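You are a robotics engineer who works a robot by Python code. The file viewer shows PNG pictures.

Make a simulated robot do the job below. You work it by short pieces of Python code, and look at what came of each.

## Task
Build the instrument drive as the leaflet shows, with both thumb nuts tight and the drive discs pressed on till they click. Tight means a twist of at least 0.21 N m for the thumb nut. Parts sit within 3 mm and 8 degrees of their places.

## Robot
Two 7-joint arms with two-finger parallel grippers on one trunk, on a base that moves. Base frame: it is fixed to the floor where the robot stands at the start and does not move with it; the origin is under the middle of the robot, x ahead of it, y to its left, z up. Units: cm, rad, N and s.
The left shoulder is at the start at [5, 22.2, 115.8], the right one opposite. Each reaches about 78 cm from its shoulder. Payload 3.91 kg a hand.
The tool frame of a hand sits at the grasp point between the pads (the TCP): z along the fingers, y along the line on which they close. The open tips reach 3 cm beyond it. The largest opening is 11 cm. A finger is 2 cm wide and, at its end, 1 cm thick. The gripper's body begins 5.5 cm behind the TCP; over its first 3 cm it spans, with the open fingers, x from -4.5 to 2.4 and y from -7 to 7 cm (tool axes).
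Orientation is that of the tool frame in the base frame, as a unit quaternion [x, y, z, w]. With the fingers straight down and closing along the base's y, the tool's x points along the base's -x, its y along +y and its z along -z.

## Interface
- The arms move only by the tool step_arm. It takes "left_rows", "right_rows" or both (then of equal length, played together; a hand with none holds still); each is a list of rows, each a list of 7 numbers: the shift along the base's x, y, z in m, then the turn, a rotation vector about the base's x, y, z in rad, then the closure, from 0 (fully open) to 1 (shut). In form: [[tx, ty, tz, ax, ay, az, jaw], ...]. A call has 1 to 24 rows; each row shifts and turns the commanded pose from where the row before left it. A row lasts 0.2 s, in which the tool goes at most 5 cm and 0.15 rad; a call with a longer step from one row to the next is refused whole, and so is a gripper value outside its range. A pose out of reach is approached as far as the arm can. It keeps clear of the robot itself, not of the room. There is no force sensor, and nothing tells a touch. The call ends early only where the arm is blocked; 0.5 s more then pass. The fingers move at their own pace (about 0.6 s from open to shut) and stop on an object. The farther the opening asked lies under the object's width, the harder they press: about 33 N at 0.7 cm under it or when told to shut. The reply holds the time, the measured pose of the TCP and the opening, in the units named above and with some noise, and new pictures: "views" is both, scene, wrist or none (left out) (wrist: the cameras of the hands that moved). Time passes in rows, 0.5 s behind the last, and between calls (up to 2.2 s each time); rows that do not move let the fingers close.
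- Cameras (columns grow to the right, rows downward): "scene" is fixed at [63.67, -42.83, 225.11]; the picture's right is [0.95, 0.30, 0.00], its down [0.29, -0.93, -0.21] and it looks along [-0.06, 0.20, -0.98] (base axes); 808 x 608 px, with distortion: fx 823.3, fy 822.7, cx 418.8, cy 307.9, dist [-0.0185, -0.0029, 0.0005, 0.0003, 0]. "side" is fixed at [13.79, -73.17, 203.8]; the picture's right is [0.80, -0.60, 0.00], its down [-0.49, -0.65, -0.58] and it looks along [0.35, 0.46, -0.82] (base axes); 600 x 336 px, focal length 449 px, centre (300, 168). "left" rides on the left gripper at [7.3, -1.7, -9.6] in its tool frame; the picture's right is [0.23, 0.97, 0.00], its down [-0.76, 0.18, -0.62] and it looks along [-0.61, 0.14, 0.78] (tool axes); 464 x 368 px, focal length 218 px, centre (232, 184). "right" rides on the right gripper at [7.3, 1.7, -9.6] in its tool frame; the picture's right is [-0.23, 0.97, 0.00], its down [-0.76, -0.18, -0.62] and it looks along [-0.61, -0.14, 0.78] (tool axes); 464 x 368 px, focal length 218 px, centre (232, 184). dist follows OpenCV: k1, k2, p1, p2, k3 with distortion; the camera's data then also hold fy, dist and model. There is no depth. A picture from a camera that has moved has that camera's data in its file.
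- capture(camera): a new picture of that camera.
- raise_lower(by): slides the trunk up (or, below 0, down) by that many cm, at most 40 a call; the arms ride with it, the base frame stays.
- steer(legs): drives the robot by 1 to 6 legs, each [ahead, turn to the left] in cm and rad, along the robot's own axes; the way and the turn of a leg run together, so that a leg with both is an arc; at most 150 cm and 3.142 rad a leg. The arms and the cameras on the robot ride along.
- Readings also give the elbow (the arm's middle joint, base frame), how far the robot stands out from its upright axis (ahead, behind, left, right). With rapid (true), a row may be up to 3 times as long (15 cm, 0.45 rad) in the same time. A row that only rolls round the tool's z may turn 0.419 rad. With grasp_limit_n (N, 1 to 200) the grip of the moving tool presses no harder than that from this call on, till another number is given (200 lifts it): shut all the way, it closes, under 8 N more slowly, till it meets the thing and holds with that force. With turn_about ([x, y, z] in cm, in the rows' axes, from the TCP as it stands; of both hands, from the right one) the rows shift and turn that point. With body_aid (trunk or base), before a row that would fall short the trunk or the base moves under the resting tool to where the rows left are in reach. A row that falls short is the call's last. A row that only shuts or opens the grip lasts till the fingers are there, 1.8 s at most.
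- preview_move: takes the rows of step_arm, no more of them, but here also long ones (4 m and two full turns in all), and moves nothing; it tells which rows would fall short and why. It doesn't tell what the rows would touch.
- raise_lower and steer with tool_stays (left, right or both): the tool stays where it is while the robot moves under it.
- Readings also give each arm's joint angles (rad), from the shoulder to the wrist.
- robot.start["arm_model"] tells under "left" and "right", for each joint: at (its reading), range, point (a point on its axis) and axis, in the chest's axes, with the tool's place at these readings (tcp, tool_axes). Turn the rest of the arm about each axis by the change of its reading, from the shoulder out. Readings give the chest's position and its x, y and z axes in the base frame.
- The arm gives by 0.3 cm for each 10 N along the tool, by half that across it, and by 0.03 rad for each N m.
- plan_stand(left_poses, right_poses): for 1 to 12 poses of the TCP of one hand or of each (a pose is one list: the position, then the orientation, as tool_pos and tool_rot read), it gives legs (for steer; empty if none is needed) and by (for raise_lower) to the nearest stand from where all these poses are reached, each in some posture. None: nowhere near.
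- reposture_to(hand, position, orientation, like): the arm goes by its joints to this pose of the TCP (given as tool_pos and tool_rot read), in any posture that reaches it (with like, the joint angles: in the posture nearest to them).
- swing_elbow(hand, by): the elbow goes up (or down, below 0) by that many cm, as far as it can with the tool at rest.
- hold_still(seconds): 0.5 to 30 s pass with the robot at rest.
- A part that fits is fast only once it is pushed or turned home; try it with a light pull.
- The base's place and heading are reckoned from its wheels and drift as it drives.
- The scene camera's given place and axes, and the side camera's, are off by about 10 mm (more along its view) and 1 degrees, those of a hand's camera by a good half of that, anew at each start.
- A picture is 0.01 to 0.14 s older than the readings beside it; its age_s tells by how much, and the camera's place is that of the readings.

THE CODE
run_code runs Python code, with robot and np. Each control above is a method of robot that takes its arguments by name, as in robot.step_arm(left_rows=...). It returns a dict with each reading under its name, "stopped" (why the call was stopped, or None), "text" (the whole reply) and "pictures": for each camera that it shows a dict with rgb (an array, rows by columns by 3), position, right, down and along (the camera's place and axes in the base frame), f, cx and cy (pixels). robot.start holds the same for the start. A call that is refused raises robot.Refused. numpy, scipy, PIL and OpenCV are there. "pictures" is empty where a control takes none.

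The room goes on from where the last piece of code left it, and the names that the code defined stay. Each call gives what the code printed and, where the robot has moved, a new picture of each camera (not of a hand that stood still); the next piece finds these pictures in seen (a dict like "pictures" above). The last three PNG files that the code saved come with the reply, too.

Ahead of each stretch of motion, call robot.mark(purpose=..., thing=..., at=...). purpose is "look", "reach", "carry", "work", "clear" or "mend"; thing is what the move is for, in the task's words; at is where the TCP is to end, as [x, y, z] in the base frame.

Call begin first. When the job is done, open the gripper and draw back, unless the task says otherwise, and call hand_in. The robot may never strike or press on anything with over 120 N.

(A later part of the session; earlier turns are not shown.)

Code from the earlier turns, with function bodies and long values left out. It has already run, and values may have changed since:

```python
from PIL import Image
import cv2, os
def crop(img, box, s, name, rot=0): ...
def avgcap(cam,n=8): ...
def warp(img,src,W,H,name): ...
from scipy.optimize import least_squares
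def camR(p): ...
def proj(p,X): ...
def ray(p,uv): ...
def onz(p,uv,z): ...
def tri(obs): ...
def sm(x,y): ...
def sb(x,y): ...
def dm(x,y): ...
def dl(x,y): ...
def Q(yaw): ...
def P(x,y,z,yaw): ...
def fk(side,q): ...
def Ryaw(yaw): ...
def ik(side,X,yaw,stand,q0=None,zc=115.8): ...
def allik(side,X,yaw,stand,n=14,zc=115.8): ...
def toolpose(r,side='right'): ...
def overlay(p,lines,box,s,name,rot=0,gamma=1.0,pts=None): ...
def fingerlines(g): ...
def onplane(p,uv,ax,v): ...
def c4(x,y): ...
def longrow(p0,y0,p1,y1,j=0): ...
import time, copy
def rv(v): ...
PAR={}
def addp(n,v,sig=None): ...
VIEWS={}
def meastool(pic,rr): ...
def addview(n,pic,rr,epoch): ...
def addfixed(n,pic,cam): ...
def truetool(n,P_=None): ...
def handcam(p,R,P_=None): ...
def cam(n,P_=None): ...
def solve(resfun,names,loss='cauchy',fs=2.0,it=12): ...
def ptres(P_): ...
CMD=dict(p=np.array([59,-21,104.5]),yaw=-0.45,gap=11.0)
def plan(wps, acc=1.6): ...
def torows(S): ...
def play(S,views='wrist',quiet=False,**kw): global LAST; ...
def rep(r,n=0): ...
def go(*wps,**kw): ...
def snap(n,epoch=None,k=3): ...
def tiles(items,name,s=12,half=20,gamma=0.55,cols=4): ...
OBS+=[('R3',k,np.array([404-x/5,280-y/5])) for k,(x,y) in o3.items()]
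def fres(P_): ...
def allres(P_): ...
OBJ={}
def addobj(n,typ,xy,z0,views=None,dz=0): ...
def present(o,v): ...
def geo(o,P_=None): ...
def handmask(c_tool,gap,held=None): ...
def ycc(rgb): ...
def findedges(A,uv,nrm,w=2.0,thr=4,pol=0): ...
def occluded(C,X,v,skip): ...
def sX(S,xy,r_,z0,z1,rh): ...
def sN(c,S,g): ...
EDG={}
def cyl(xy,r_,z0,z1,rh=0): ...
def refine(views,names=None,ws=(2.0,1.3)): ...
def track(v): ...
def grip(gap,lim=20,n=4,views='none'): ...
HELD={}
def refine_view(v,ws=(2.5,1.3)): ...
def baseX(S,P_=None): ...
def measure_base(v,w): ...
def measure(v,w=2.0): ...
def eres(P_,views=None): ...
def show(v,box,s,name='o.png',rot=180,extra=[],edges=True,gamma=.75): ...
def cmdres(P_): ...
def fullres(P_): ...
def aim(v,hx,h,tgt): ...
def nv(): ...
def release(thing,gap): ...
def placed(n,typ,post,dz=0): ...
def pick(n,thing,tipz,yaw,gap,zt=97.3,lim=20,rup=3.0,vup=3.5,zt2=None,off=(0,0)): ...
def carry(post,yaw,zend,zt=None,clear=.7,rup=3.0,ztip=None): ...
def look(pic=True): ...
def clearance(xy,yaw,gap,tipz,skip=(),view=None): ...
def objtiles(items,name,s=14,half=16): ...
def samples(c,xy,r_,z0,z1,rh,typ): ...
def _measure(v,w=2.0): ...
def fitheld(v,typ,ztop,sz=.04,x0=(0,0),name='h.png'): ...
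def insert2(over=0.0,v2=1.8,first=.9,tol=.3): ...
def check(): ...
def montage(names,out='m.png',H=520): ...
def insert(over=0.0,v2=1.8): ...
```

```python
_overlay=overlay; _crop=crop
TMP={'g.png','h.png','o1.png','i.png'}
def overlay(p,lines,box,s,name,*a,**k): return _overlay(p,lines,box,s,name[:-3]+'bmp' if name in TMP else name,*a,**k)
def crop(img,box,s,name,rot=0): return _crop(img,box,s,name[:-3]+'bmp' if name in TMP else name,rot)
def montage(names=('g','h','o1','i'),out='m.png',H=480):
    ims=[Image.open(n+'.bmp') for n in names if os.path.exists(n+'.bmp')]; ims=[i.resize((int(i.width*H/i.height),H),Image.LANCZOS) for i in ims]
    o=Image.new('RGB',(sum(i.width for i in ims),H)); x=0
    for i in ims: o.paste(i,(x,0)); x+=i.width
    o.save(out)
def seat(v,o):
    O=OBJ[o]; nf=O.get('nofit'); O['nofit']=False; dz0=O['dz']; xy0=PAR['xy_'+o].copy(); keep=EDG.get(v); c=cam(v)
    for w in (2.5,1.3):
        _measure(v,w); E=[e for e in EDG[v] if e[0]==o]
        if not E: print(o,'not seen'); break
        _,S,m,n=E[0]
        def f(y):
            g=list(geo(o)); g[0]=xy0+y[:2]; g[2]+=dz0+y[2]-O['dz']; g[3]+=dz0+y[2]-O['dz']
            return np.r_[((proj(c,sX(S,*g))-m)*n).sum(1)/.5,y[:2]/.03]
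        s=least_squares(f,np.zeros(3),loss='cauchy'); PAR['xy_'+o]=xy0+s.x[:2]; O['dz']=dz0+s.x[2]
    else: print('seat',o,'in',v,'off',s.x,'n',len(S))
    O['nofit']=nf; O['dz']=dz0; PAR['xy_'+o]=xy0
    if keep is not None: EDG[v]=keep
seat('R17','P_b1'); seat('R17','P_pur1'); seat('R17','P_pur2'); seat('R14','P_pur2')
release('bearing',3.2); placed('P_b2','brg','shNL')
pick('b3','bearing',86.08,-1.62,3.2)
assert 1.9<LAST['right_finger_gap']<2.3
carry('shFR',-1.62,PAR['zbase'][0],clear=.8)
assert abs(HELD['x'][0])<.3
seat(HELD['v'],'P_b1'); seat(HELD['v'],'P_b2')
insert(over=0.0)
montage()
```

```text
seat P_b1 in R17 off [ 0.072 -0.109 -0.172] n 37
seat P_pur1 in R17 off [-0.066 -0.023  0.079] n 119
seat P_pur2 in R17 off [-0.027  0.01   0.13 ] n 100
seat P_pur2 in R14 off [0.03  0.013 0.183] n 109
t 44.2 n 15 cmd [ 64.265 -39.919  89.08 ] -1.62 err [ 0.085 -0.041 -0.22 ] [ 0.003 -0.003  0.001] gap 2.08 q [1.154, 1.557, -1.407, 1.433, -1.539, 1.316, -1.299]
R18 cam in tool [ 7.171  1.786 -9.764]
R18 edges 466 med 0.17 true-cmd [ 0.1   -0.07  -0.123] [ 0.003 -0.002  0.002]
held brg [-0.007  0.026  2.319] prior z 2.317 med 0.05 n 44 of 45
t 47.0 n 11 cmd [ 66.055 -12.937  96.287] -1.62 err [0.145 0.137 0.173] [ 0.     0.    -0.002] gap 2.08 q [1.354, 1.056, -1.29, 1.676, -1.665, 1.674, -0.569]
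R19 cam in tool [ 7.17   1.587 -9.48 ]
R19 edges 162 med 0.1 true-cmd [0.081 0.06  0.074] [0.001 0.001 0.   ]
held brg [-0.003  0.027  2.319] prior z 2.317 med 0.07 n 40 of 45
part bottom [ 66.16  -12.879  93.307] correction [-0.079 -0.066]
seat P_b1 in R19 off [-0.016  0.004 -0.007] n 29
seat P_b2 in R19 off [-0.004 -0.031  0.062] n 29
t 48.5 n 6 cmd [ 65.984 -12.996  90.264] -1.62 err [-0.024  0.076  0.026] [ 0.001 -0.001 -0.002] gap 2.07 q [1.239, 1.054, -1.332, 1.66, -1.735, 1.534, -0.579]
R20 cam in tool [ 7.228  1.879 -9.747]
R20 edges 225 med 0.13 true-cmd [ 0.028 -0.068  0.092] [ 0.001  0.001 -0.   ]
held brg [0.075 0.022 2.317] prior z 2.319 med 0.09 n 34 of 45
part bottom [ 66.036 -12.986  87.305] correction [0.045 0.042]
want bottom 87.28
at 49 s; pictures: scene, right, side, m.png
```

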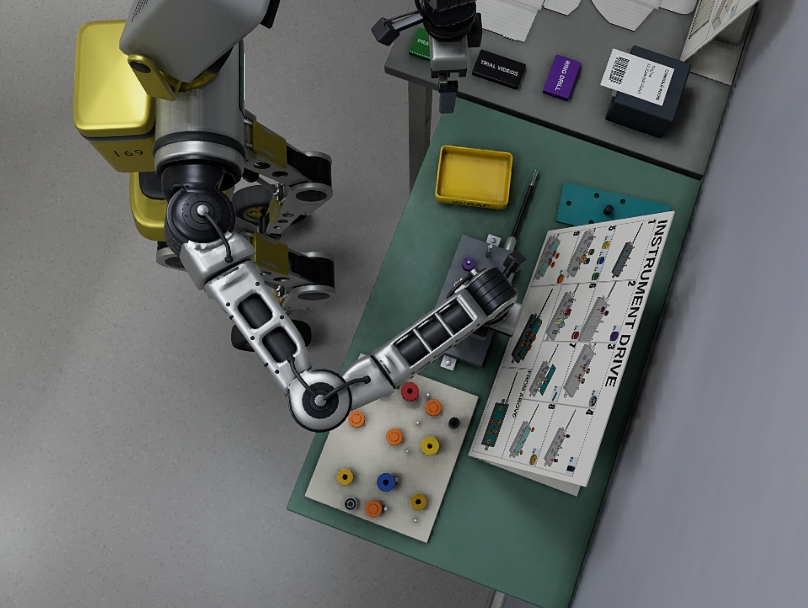

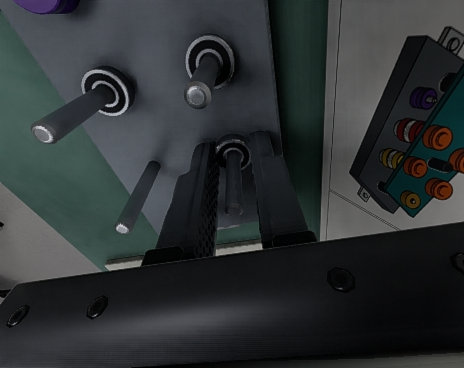

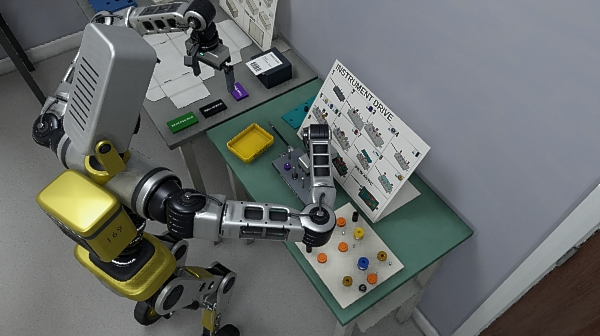

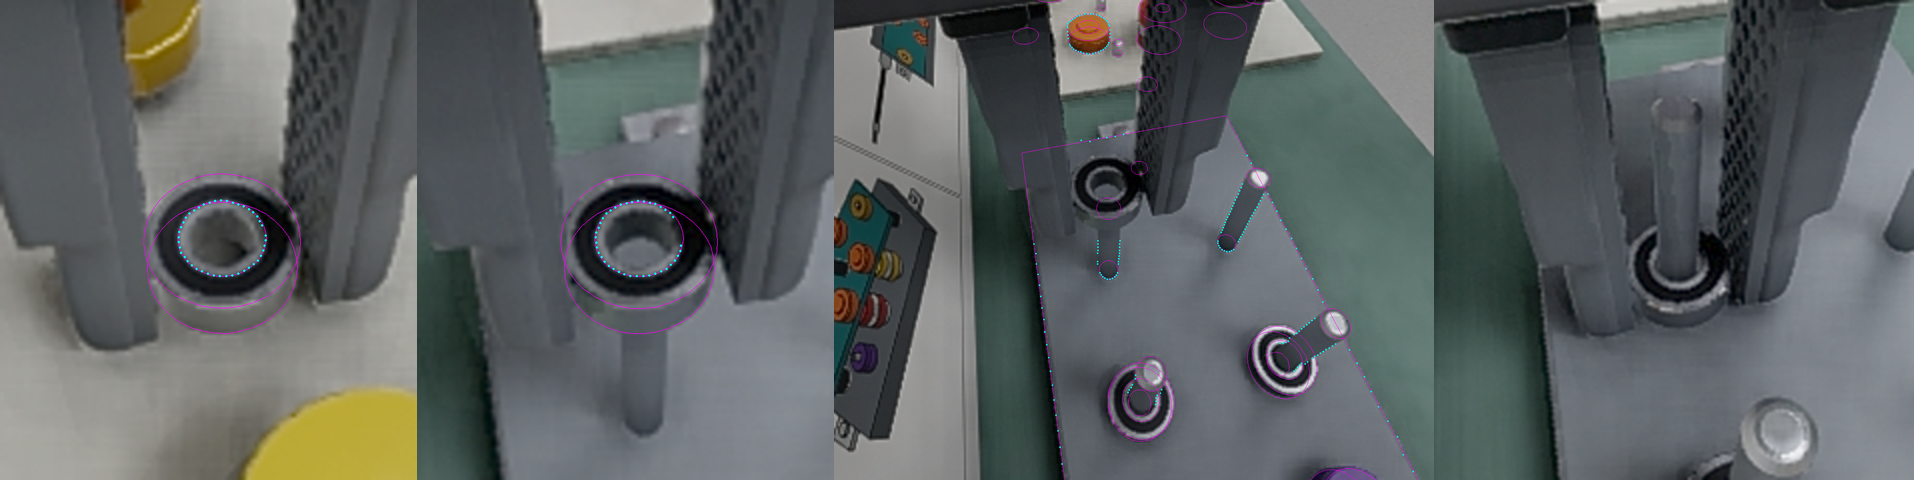

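```python
def insert(over=0.0,v2=1.8):
    e=track(HELD['v'])[0][:2]
    d,b=HELD['d']+.3*e,HELD['b']; z0=CMD['p'][2]; zf=z0-(b[2]-HELD['zend'])-over; xy=CMD['p'][:2]+d
    zin=z0-(b[2]-HELD['ztip'])
    assert np.linalg.norm(d)<.35
    go(dict(p=(*xy,max(zin+.3,z0-.5)),v=.5),dict(z=zin-.6,v=.55),dict(z=zf,v=v2)); check()
print(clearance(PAR['xy_b4'],-.55,3.2,86.08,['b4']))
a=CMD['p']; print(robot.preview_move(right_rows=[longrow(a,0,(*a[:2],97.3),0),longrow((*a[:2],97.3),-1.62,(*PAR['xy_b4'],97.3),-.55),[0,0,-.083,0,0,0,0]])['text'])
release('bearing',3.2); placed('P_b3','brg','shFR')
pick('b4','bearing',86.08,-.55,3.2)
assert 1.9<LAST['right_finger_gap']<2.3
carry('shNR',-1.62,PAR['zbase'][0],clear=.8)
assert abs(HELD['x'][0])<.3
seat(HELD['v'],'P_b3')
insert(over=0.0)
montage()
```

```text
(np.float64(0.65), 'd4')
every row is in reach
t 53.4 n 17 cmd [ 54.443 -48.094  89.08 ] -0.55 err [-0.003 -0.006  0.   ] [ 0.001 -0.004 -0.001] gap 2.12 q [1.178, 1.895, -1.578, 1.588, -1.447, 1.187, -2.569]
R21 cam in tool [ 7.205  1.72  -9.659]
R21 edges 365 med 0.15 true-cmd [ 0.087 -0.044 -0.044] [-0.    -0.006 -0.003]
held brg [0.158 0.023 2.394] prior z 2.396 med 0.19 n 45 of 45
t 56.4 n 13 cmd [ 60.861 -12.81   96.362] -1.62 err [0.129 0.07  0.098] [ 0.006 -0.003  0.001] gap 2.12 q [1.323, 1.161, -1.278, 1.918, -1.641, 1.66, -0.431]
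R22 cam in tool [ 7.149  1.607 -9.535]
R22 edges 135 med 0.17 true-cmd [ 0.08  -0.027  0.06 ] [ 0.006 -0.004  0.002]
held brg [0.126 0.02  2.393] prior z 2.396 med 0.07 n 45 of 45
part bottom [ 60.98  -12.695  93.296] correction [-0.087  0.041]
seat P_b3 in R22 off [-0.009 -0.07  -0.066] n 25
t 57.9 n 6 cmd [ 60.798 -12.777  90.35 ] -1.62 err [0.222 0.027 0.01 ] [ 0.006 -0.003  0.001] gap 2.12 q [1.204, 1.15, -1.333, 1.897, -1.74, 1.52, -0.442]
R23 cam in tool [ 7.159  1.606 -9.645]
R23 edges 187 med 0.28 true-cmd [ 0.11  -0.014  0.032] [ 0.005 -0.001  0.002]
held brg [0.132 0.021 2.39 ] prior z 2.393 med 0.09 n 35 of 45
part bottom [ 60.939 -12.645  87.259] correction [-0.046 -0.009]
want bottom 87.28
at 58 s; pictures: scene, right, side, m.png
```

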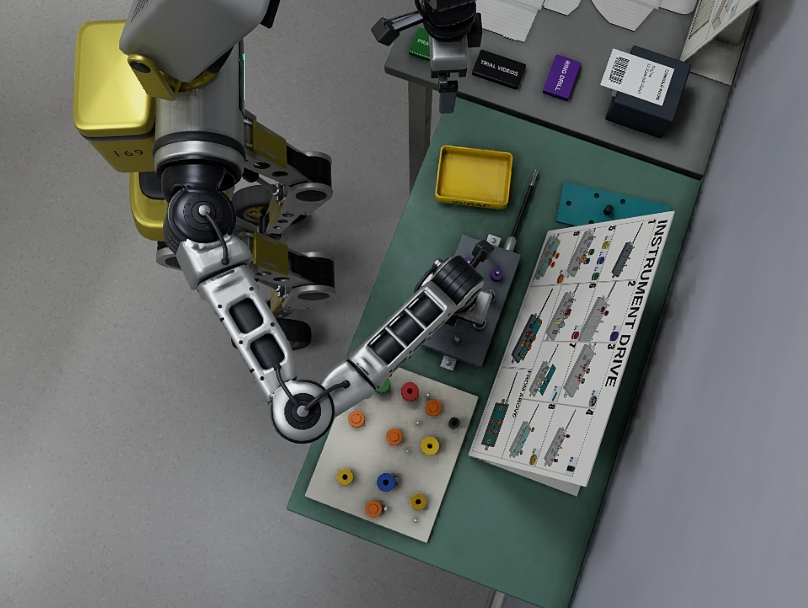

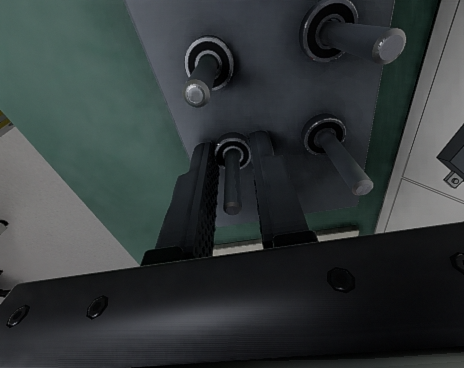

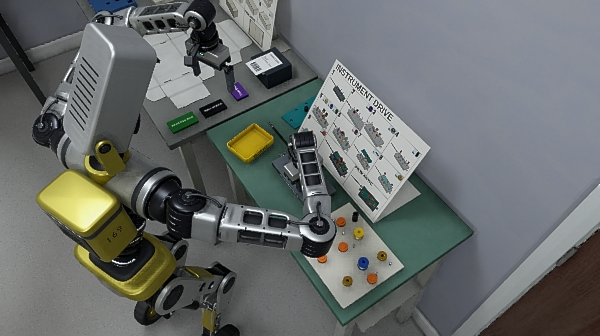

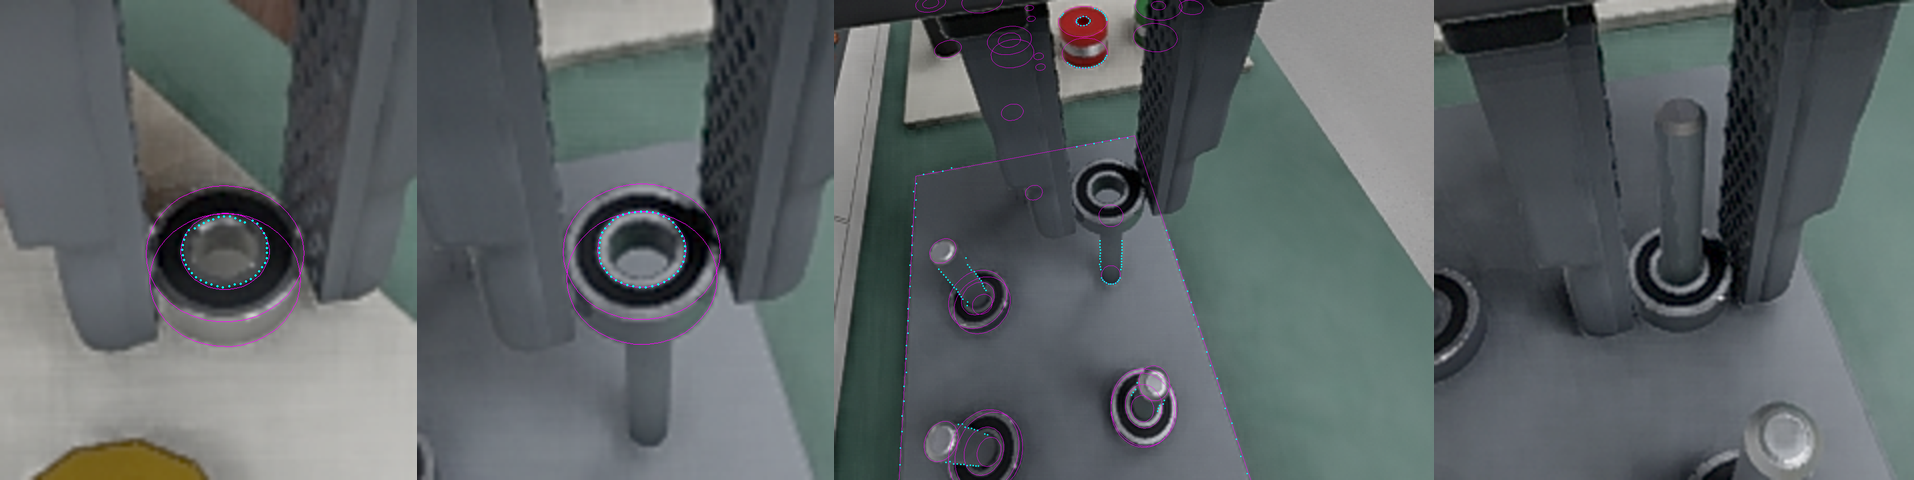

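```python
release('bearing',3.1); placed('P_b4','brg','shNR')
print(clearance(PAR['xy_sp1'],-1.95,2.9,87.7,['sp1']))
pick('sp1','spacer',87.7,-1.95,2.9)
assert 1.5<LAST['right_finger_gap']<1.95
carry('studL',-1.62,PAR['zbase'][0],clear=.8,zt=99.3)
seat(HELD['v'],'P_b1'); seat(HELD['v'],'P_b2')
montage(('g','h','o1'),H=640)
```

```text
(np.float64(1.06), 'green')
t 61.9 n 12 cmd [ 49.715 -30.273  90.7  ] -1.95 err [0.175 0.123 0.13 ] [0.    0.    0.001] gap 1.65 q [1.136, 1.895, -1.454, 2.236, -1.648, 1.253, -0.48]
R24 cam in tool [ 7.044  1.717 -9.65 ]
R24 edges 436 med 0.14 true-cmd [0.114 0.019 0.125] [-0.001 -0.002  0.   ]
held sp [-0.049  0.028  1.353] prior z 1.409 med 0.14 n 60 of 65
t 64.9 n 12 cmd [64.124 -0.98  98.645] -1.62 err [-0.004  0.01   0.035] [ 0.003 -0.003  0.004] gap 1.65 q [1.381, 0.738, -1.243, 1.632, -1.702, 1.773, -0.316]
R25 cam in tool [ 7.175  1.795 -9.654]
R25 edges 68 med 0.14 true-cmd [-0.003 -0.055  0.066] [ 0.002 -0.001  0.004]
held sp [-0.02   0.026  1.312] prior z 1.409 med 0.16 n 57 of 65
part bottom [64.152 -1.045 93.889] correction [-0.002  0.015]
P_b1 not seen
P_b2 not seen
at 65 s; pictures: scene, right, side, m.png
```

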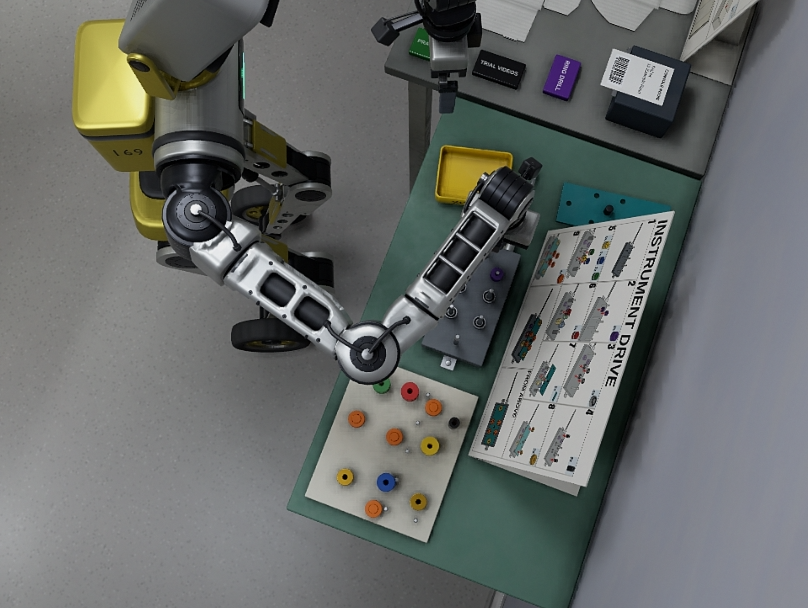

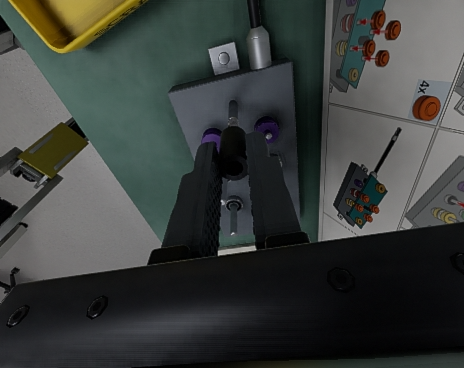

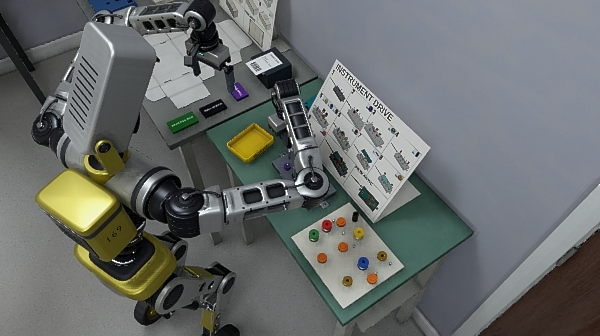

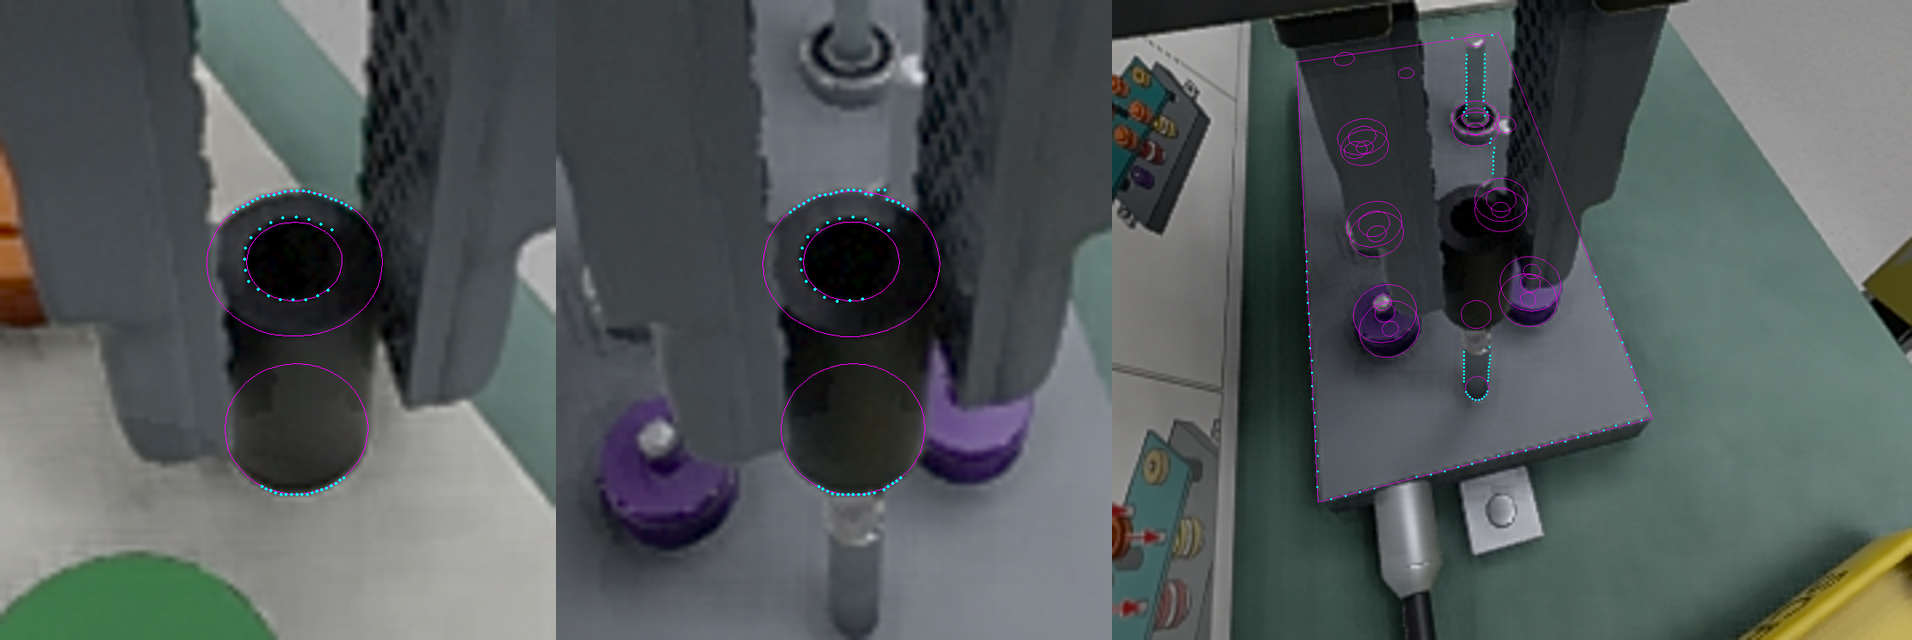

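```python
_fitheld=fitheld
def fitheld(v,typ,ztop,sz=.018,**k): return _fitheld(v,typ,ztop,sz=sz,**k)
HELD['x']=fitheld(HELD['v'],'sp',HELD['ztop']); HELD['d'],HELD['b']=aim(HELD['v'],HELD['x'],HELD['h'],PAR['xy_studL'])
insert(over=0.0,v2=1.6)
assert abs(HELD['end'][1][2]-HELD['zend'])<.25
Image.open('i.bmp').save('i0.bmp')
release('spacer',2.9); placed('P_sp1','sp','studL')
pick('sp2','spacer',87.7,-1.62,2.9)
assert 1.5<LAST['right_finger_gap']<1.95
carry('studR',-1.62,PAR['zbase'][0],clear=.8,zt=99.3)
seat(HELD['v'],'P_b3'); seat(HELD['v'],'P_b4')
montage(('i0','g','h','o1'))
```

```text
held sp [-0.021  0.026  1.314] prior z 1.409 med 0.16 n 57 of 65
part bottom [64.152 -1.046 93.887] correction [-0.002  0.016]
t 66.6 n 7 cmd [64.121 -0.98  92.042] -1.62 err [-0.031  0.08   0.248] [ 0.003 -0.003  0.004] gap 1.65 q [1.265, 0.742, -1.295, 1.621, -1.792, 1.644, -0.332]
R26 cam in tool [ 7.082  1.729 -9.585]
R26 edges 15 med 0.14 true-cmd [-0.044 -0.036  0.204] [ 0.001 -0.003  0.002]
held sp [-0.017  0.039  1.315] prior z 1.314 med 0.12 n 47 of 65
part bottom [64.131 -1.028 87.422] correction [ 0.019 -0.001]
want bottom 87.28
t 70.8 n 14 cmd [ 66.81  -30.576  90.7  ] -1.62 err [-0.01   0.016 -0.06 ] [ 0.003 -0.003  0.004] gap 1.65 q [1.098, 1.393, -1.218, 1.529, -1.646, 1.452, -1.045]
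R27 cam in tool [ 7.105  1.789 -9.735]
R27 edges 422 med 0.11 true-cmd [-0.052 -0.059 -0.008] [ 0.001 -0.002  0.004]
held sp [0.244 0.071 1.012] prior z 1.275 med 0.08 n 55 of 65
t 72.8 n 8 cmd [ 63.164 -17.618  98.305] -1.62 err [-0.144 -0.062  0.065] [ 0.003 -0.003  0.004] gap 1.65 q [1.262, 1.239, -1.155, 1.834, -1.637, 1.712, -0.602]
R28 cam in tool [ 7.328  1.648 -9.544]
R28 edges 97 med 0.14 true-cmd [-0.119 -0.068  0.013] [ 0.002 -0.002  0.004]
held sp [0.253 0.071 1.008] prior z 1.275 med 0.1 n 55 of 65
part bottom [ 63.139 -17.425  93.801] correction [0.108 0.048]
seat P_b3 in R28 off [-0.011 -0.04  -0.17 ] n 26
seat P_b4 in R28 off [ 0.003 -0.007  0.056] n 27
at 73 s; pictures: scene, right, side, m.png
```

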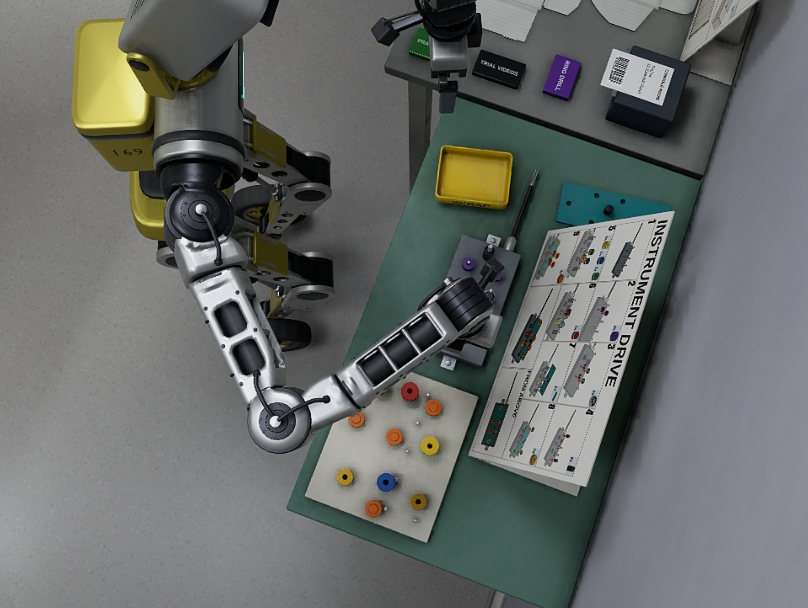

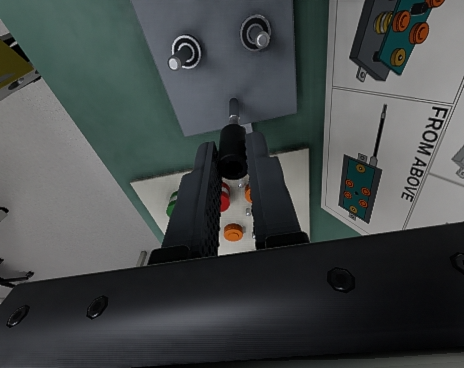

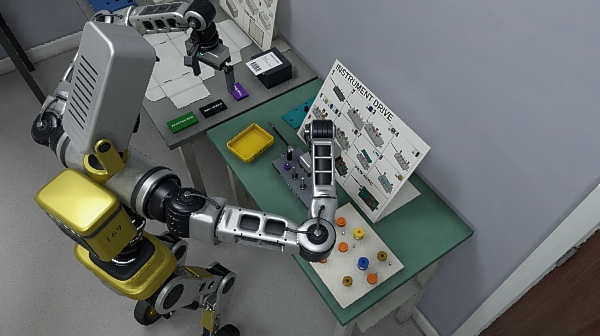

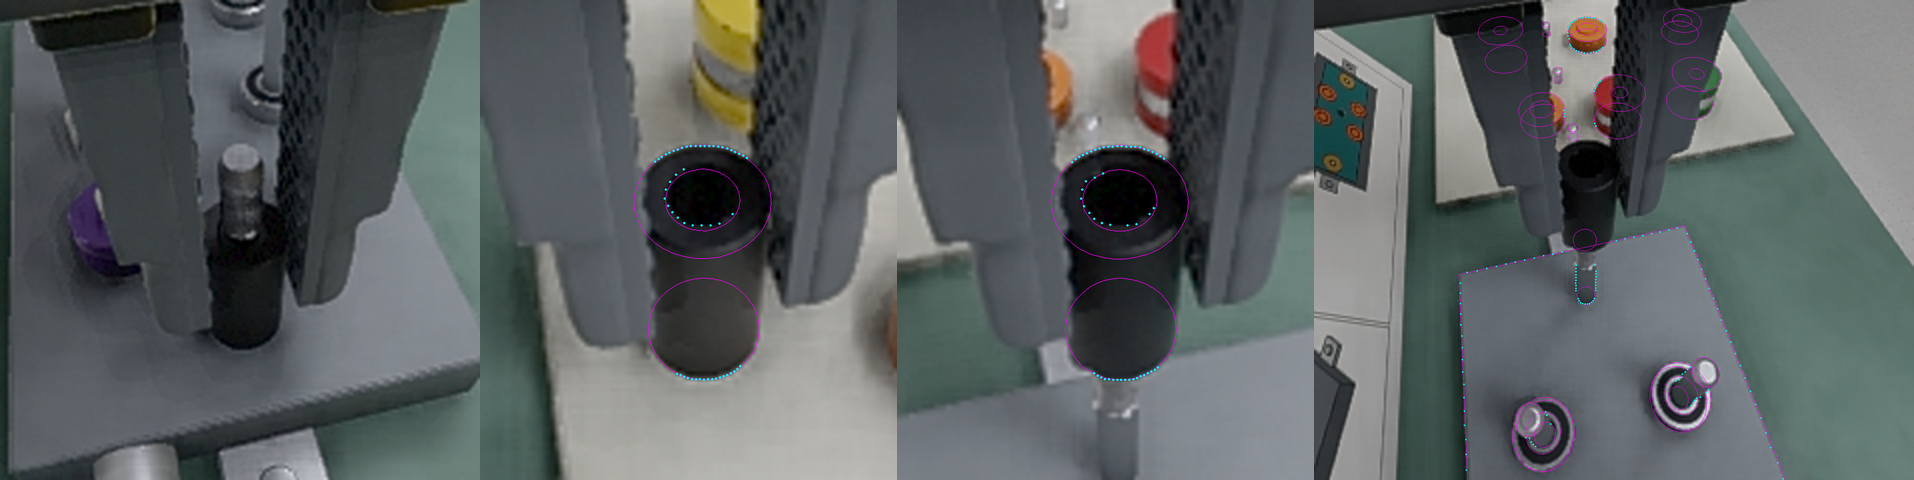

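```python
def fitheld(v,typ,ztop,sz=.02,x0=(0,0),name='h.png'):
    c=handcam(np.zeros(3),np.eye(3)); c['rgb']=VIEWS[v]['pic']['rgb']; A=ycc(c['rgb']); r_,h,rh=PAR['d_'+typ]
    x=np.array([*x0,ztop],float); S=[]; pol=[]
    if typ=='brg':
        for a in np.arange(0,360,8): S.append((np.radians(a),1,1,0)); pol.append(-1)
    else:
        for a in np.arange(-45,45.1,4): S.append((np.radians(a+192),1,0,0)); pol.append(0)
        if typ!='nut':
            for a in np.arange(-40,40.1,4): S.append((np.radians(a+8),0,0,0)); pol.append(0)
    if typ in('cap','pur','sp','nut'):
        for a in np.arange(0,360,15): S.append((np.radians(a),1,1,0)); pol.append(1)
    S=np.array(S,float); pol=np.array(pol); kh=S[:,2]>0
    G=lambda x:(x[:2],r_,x[2]+h,x[2],rh)
    for w in ((2.5,1.8,1.3) if typ=='brg' else (3.5,2.0,1.5)):
        X,uv,n=sN(c,S,G(x)); m=uv.copy(); gd=np.zeros(len(S),bool)
        for p_ in set(pol): k=pol==p_; m[k],gd[k],_=findedges(A,uv[k],n[k],w,thr=1.5,pol=p_)
        def E(y): return ((proj(c,sX(S,*G(y)))-m)*n).sum(1)+y[3]*kh+y[4]*(~kh)
        def f(y):
            e=E(y)[gd]/.5; return np.r_[np.sign(e)*np.sqrt(np.log1p(e*e)),(y[2]-ztop)/sz,y[3]/.5,y[4]/.7,(y[1]-.025)/.012]
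        s=least_squares(f,np.r_[x,1e-3,1e-3]); x=s.x[:3]
    res=E(s.x)
    print('held',typ,x,'prior z',round(ztop,3),'bias',s.x[3:],'med',np.median(np.abs(res[gd])).round(2),'n',gd.sum(),'of',len(gd))
    if name: overlay(c,cyl(*G(x)),(187,100,287,215),7,name,180,.6,pts=m[gd])
    return x
fitheld('R24','sp',1.409,name='g.png'); fitheld('R25','sp',1.409,name='i.png'); fitheld('R27','sp',1.275,name='o1.png')
HELD['x']=fitheld(HELD['v'],'sp',HELD['ztop']); HELD['d'],HELD['b']=aim(HELD['v'],HELD['x'],HELD['h'],PAR['xy_studR'])
montage(('i','o1','h'),H=760)
```

```text
held sp [-0.078  0.025  1.402] prior z 1.409 bias [0.486 0.114] med 0.13 n 63 of 68
held sp [-0.074  0.019  1.401] prior z 1.409 bias [0.603 0.196] med 0.16 n 60 of 68
held sp [0.09  0.034 1.274] prior z 1.275 bias [-0.656  0.615] med 0.09 n 60 of 68
held sp [0.097 0.032 1.274] prior z 1.275 bias [-0.541  0.621] med 0.08 n 59 of 68
part bottom [ 63.094 -17.579  93.535] correction [0.154 0.201]
at 73 s; pictures: m.png
```

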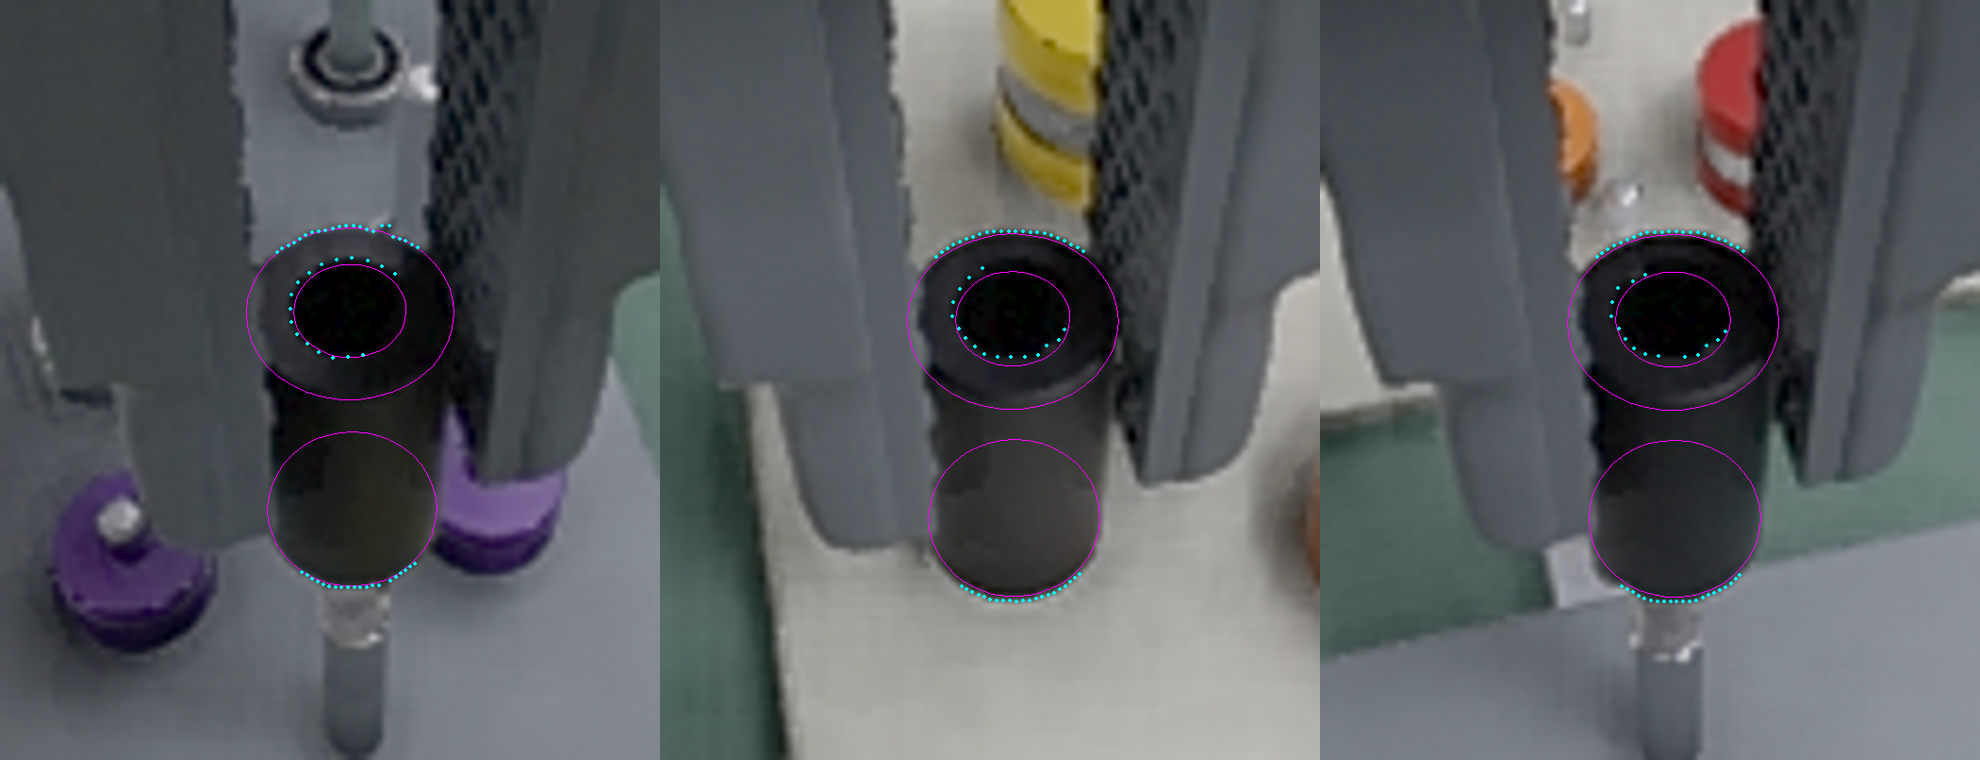

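```python
HELD['x'][0]=0.12; HELD['d'],HELD['b']=aim(HELD['v'],HELD['x'],HELD['h'],PAR['xy_studR'])
insert(over=-0.03,v2=1.5)
montage(('i',),H=600)
for n,gap,tz in [('yellow',4,87.2),('blue',4,87.2),('green',4,87.2),('red',4,87.2)]:
    print(n,PAR['xy_'+n],[(y,*clearance(PAR['xy_'+n],y,gap,tz,[n])) for y in (-2.5,-2.2,-1.9,-1.62,-1.3,-.9,-.5)].__repr__().replace('np.float64',''))
```

```text
part bottom [ 63.095 -17.556  93.535] correction [0.153 0.179]
t 74.4 n 7 cmd [ 63.282 -17.46   92.085] -1.62 err [ 0.008  0.07  -0.025] [ 0.003 -0.     0.004] gap 1.64 q [1.183, 1.23, -1.262, 1.808, -1.705, 1.541, -0.613]
R29 cam in tool [ 7.163  1.728 -9.71 ]
R29 edges 77 med 0.2 true-cmd [-0.046 -0.013  0.007] [ 0.002 -0.001  0.003]
held sp [0.09  0.023 1.272] prior z 1.274 bias [-0.561  0.694] med 0.11 n 47 of 68
part bottom [ 63.269 -17.372  87.31 ] correction [-0.021 -0.005]
want bottom 87.28
yellow [ 64.081 -35.304] [(-2.5, (1.85), 'd2'), (-2.2, (1.84), 'd3'), (-1.9, (1.43), 'd3'), (-1.62, (1.55), 'd3'), (-1.3, (1.44), 'd3'), (-0.9, (1.74), 'd3'), (-0.5, (2.25), 'd2')]
blue [ 58.952 -43.069] [(-2.5, (0.95), 'd4'), (-2.2, (1.58), 'nut2'), (-1.9, (1.68), 'nut2'), (-1.62, (1.61), 'nut2'), (-1.3, (1.67), 'nut2'), (-0.9, (0.83), 'd4'), (-0.5, (0.06), 'd4')]
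green [ 53.33  -27.875] [(-2.5, (1.56), 'red'), (-2.2, (0.7), 'red'), (-1.9, (0.2), 'red'), (-1.62, (0.32), 'red'), (-1.3, (0.21), 'red'), (-0.9, (0.62), 'red'), (-0.5, (1.74), 'red')]
red [ 58.274 -27.693] [(-2.5, (0.55), 'd2'), (-2.2, (0.04), 'd2'), (-1.9, (0.18), 'd2'), (-1.62, (0.07), 'd2'), (-1.3, (0.21), 'green'), (-0.9, (0.62), 'green'), (-0.5, (1.74), 'green')]
at 74 s; pictures: scene, right, side, m.png
```

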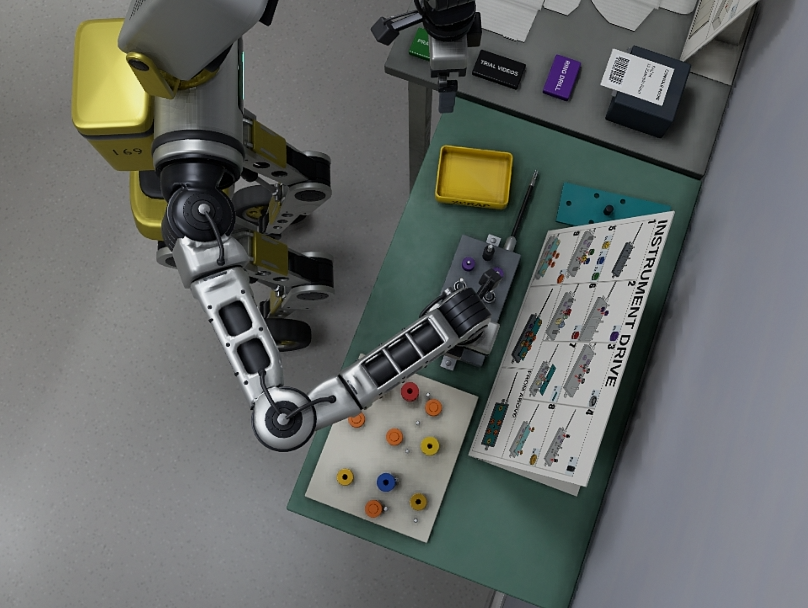

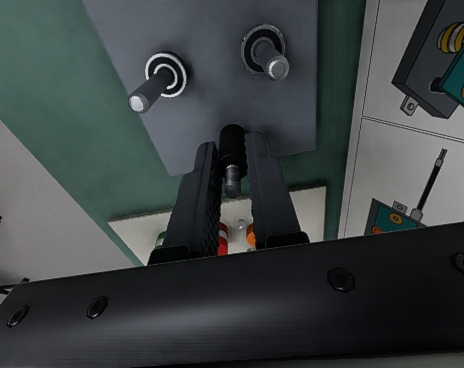

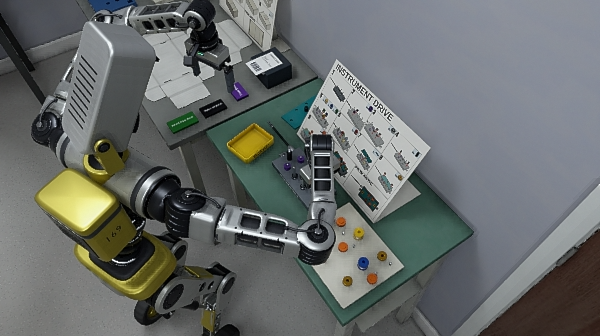

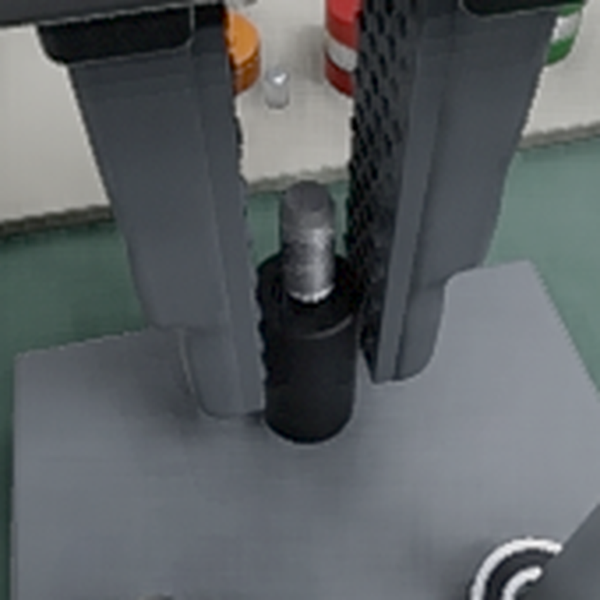

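```python
release('spacer',2.9); placed('P_sp2','sp','studR')
pick('yellow','yellow capstan',87.3,-1.62,4.1,zt=97.5)
assert 2.7<LAST['right_finger_gap']<3.1
ZCAP=PAR['zbase'][0]+.76
carry('shNR',-1.62,ZCAP,clear=.8,zt=98.9)
montage(('g','h','o1'),H=640)
```

```text
t 77.9 n 11 cmd [ 64.081 -35.304  90.3  ] -1.62 err [ 0.039  0.004 -0.15 ] [ 0.006 -0.     0.004] gap 2.86 q [1.059, 1.536, -1.264, 1.566, -1.583, 1.365, -1.147]
R30 cam in tool [ 7.24   1.715 -9.769]
R30 edges 430 med 0.16 true-cmd [ 0.012 -0.031 -0.059] [ 0.004 -0.001  0.006]
held cap [0.046 0.016 1.824] prior z 1.826 bias [ 0.172 -0.022] med 0.13 n 68 of 68
t 80.4 n 10 cmd [ 60.874 -12.699  97.566] -1.62 err [-0.274  0.039 -0.136] [ 0.001 -0.001  0.004] gap 2.86 q [1.299, 1.148, -1.215, 1.923, -1.641, 1.707, -0.422]
R31 cam in tool [ 7.188  1.921 -9.797]
R31 edges 142 med 0.2 true-cmd [-0.101 -0.001 -0.013] [ 0.001 -0.002  0.005]
held cap [0.043 0.023 1.826] prior z 1.826 bias [-0.066  0.205] med 0.12 n 68 of 68
part bottom [ 60.807 -12.653  93.219] correction [ 0.086 -0.001]
at 80 s; pictures: scene, right, side, m.png
```

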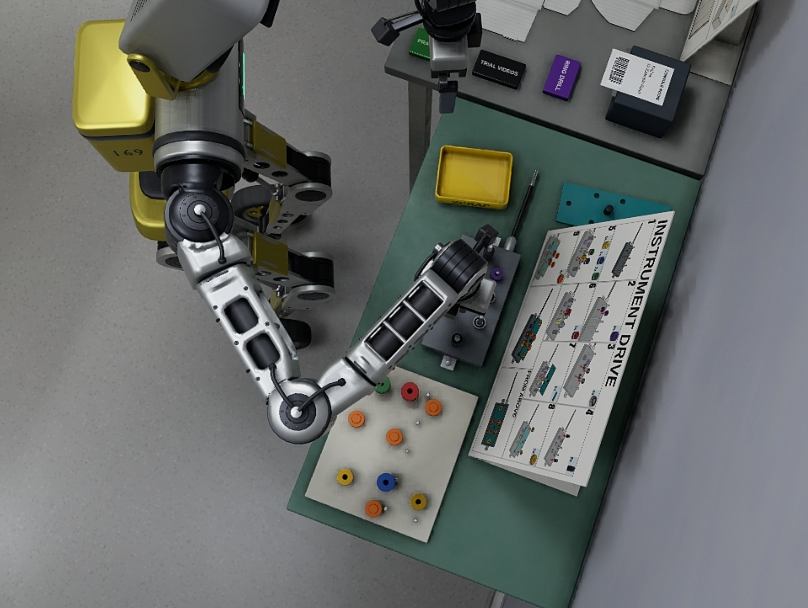

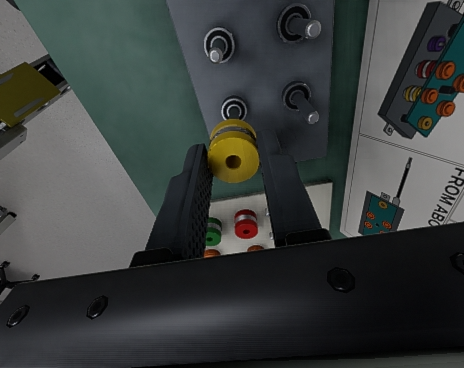

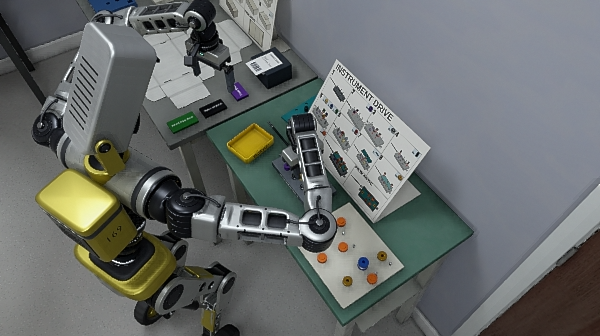

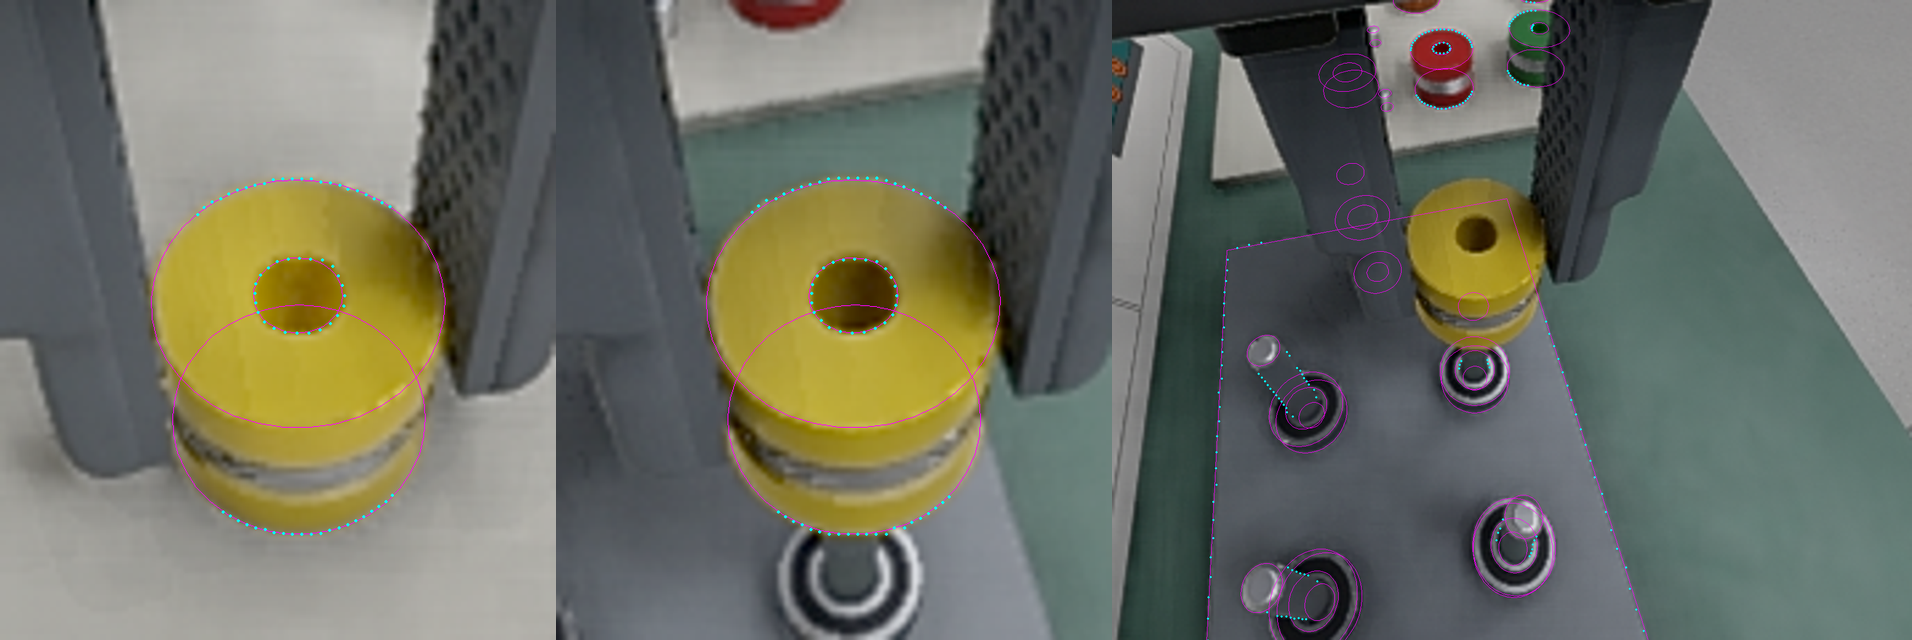

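```python
def enable(o,post,sig=.035):
    OBJ[o]['nofit']=False; addp('xy_'+o,PAR['xy_'+post],sig)
for o,p_ in [('P_b1','shFL'),('P_b2','shNL'),('P_b3','shFR'),('P_b4','shNR'),('P_pur1','pinF'),('P_pur2','pinN')]: enable(o,p_)
KEY=['S0','R0','R1','R2','R3','R4','R5','R7','R8','R12','R16','R19','R22','R25','R28','R31']
def ba(KEY,ws=(1.5,)):
    for v in list(EDG):
        if v not in KEY: EDG.pop(v)
    names=[n for n in PAR if not (n.startswith('v_') and n[2:] not in KEY) and not n.startswith('xy_g')]
    def cr(P_): return np.concatenate([(truetool(v,P_)[0]-VIEWS[v]['cmd']['p'])/.1 for v in KEY if 'cmd' in VIEWS[v] and not VIEWS[v].get('load')])
    def pr(P_):
        out=[]
        for v in ('S0','D0','R0','R1','R2','R3'):
            ob=[o for o in OBS if o[0]==v]; out.append(((proj(cam(v,P_),[P_['p_'+o[1]] for o in ob])-[o[2] for o in ob])/0.7).ravel())
        return np.concatenate(out)
    for w in ws:
        for v in KEY: measure(v,w)
        sd=solve(lambda P_:np.r_[pr(P_),fres(P_),eres(P_,KEY),cr(P_)],names,fs=1.0,it=4)
    return sd
t=time.time(); sd=ba(KEY); print(time.time()-t)
for n in PAR:
    if n in('he','zmat','zbase','base') or n[:5] in('xy_sh','xy_st','xy_pi','xy_P_','d_brg','d_pur'): print(n,PAR[n])
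a=PAR['base'][2]; Rb2=np.array([[np.cos(a),np.sin(a)],[-np.sin(a),np.cos(a)]])
for n in('shNL','shFL','shNR','shFR','studL','studR','pinN','pinF'): print(n,Rb2@(PAR['xy_'+n]-PAR['base'][:2]))
refine_view('R30'); HELD['ztop']=truetool('R30')[0][2]-PAR['zmat'][0]-PAR['d_cap'][1]
HELD['x']=fitheld('R31','cap',HELD['ztop']); print(track('R31')); HELD['d'],HELD['b']=aim('R31',HELD['x'],HELD['h'],PAR['xy_shNR'])
ZCAP=PAR['zbase'][0]+.76; HELD['zend']=ZCAP
insert(over=0.0,v2=1.5)
montage(('i',),H=600)
```

```text
20.06933093070984
he [-0.74  -0.184  1.148  0.006  0.005 -0.005]
zmat [85.915]
zbase [87.311]
d_pur [1.09  1.276 0.349]
d_brg [1.09  0.738 0.608]
xy_shNL [61.176 -7.853]
xy_shFL [66.362 -8.14 ]
xy_shNR [ 60.908 -12.641]
xy_shFR [ 66.098 -12.933]
xy_studL [64.169 -1.018]
xy_studR [ 63.247 -17.375]
xy_pinN [61.425 -3.652]
xy_pinF [66.592 -3.943]
base [63.715 -9.215 -0.057  5.459 10.442 -0.153]
xy_P_pur1 [66.565 -3.994]
xy_P_pur2 [61.357 -3.666]
xy_P_b1 [66.374 -8.11 ]
xy_P_b2 [61.159 -7.891]
xy_P_b3 [ 66.066 -12.963]
xy_P_b4 [ 60.905 -12.654]
xy_P_sp1 [64.15 -1.03]
xy_P_sp2 [ 63.247 -17.377]
shNL [-2.613  1.215]
shFL [2.581 1.224]
shNR [-2.607 -3.581]
shFR [ 2.591 -3.576]
studL [-0.014  8.209]
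studR [-0.003 -8.174]
pinN [-2.604  5.423]
pinF [2.572 5.427]
R30 edges 428 med 0.18 true-cmd [ 0.012 -0.039 -0.06 ] [ 0.004 -0.001  0.005]
held cap [0.047 0.027 1.82 ] prior z 1.818 bias [-0.032  0.23 ] med 0.12 n 68 of 68
(array([-0.093,  0.014, -0.014]), array([ 0.001, -0.002,  0.005]))
part bottom [ 60.819 -12.637  93.224] correction [ 0.09  -0.004]
t 81.9 n 6 cmd [ 60.936 -12.698  92.413] -1.62 err [-0.046  0.208 -0.013] [0.001 0.001 0.004] gap 2.86 q [1.197, 1.141, -1.262, 1.904, -1.726, 1.59, -0.436]
R32 cam in tool [ 7.061  1.769 -9.593]
R32 edges 231 med 0.11 true-cmd [-0.001  0.035  0.041] [0.    0.001 0.004]
held cap [0.049 0.026 1.819] prior z 1.82 bias [0.191 0.148] med 0.18 n 62 of 68
part bottom [ 60.958 -12.614  88.126] correction [-0.05  -0.027]
want bottom 88.07
at 82 s; pictures: scene, right, side, m.png
```

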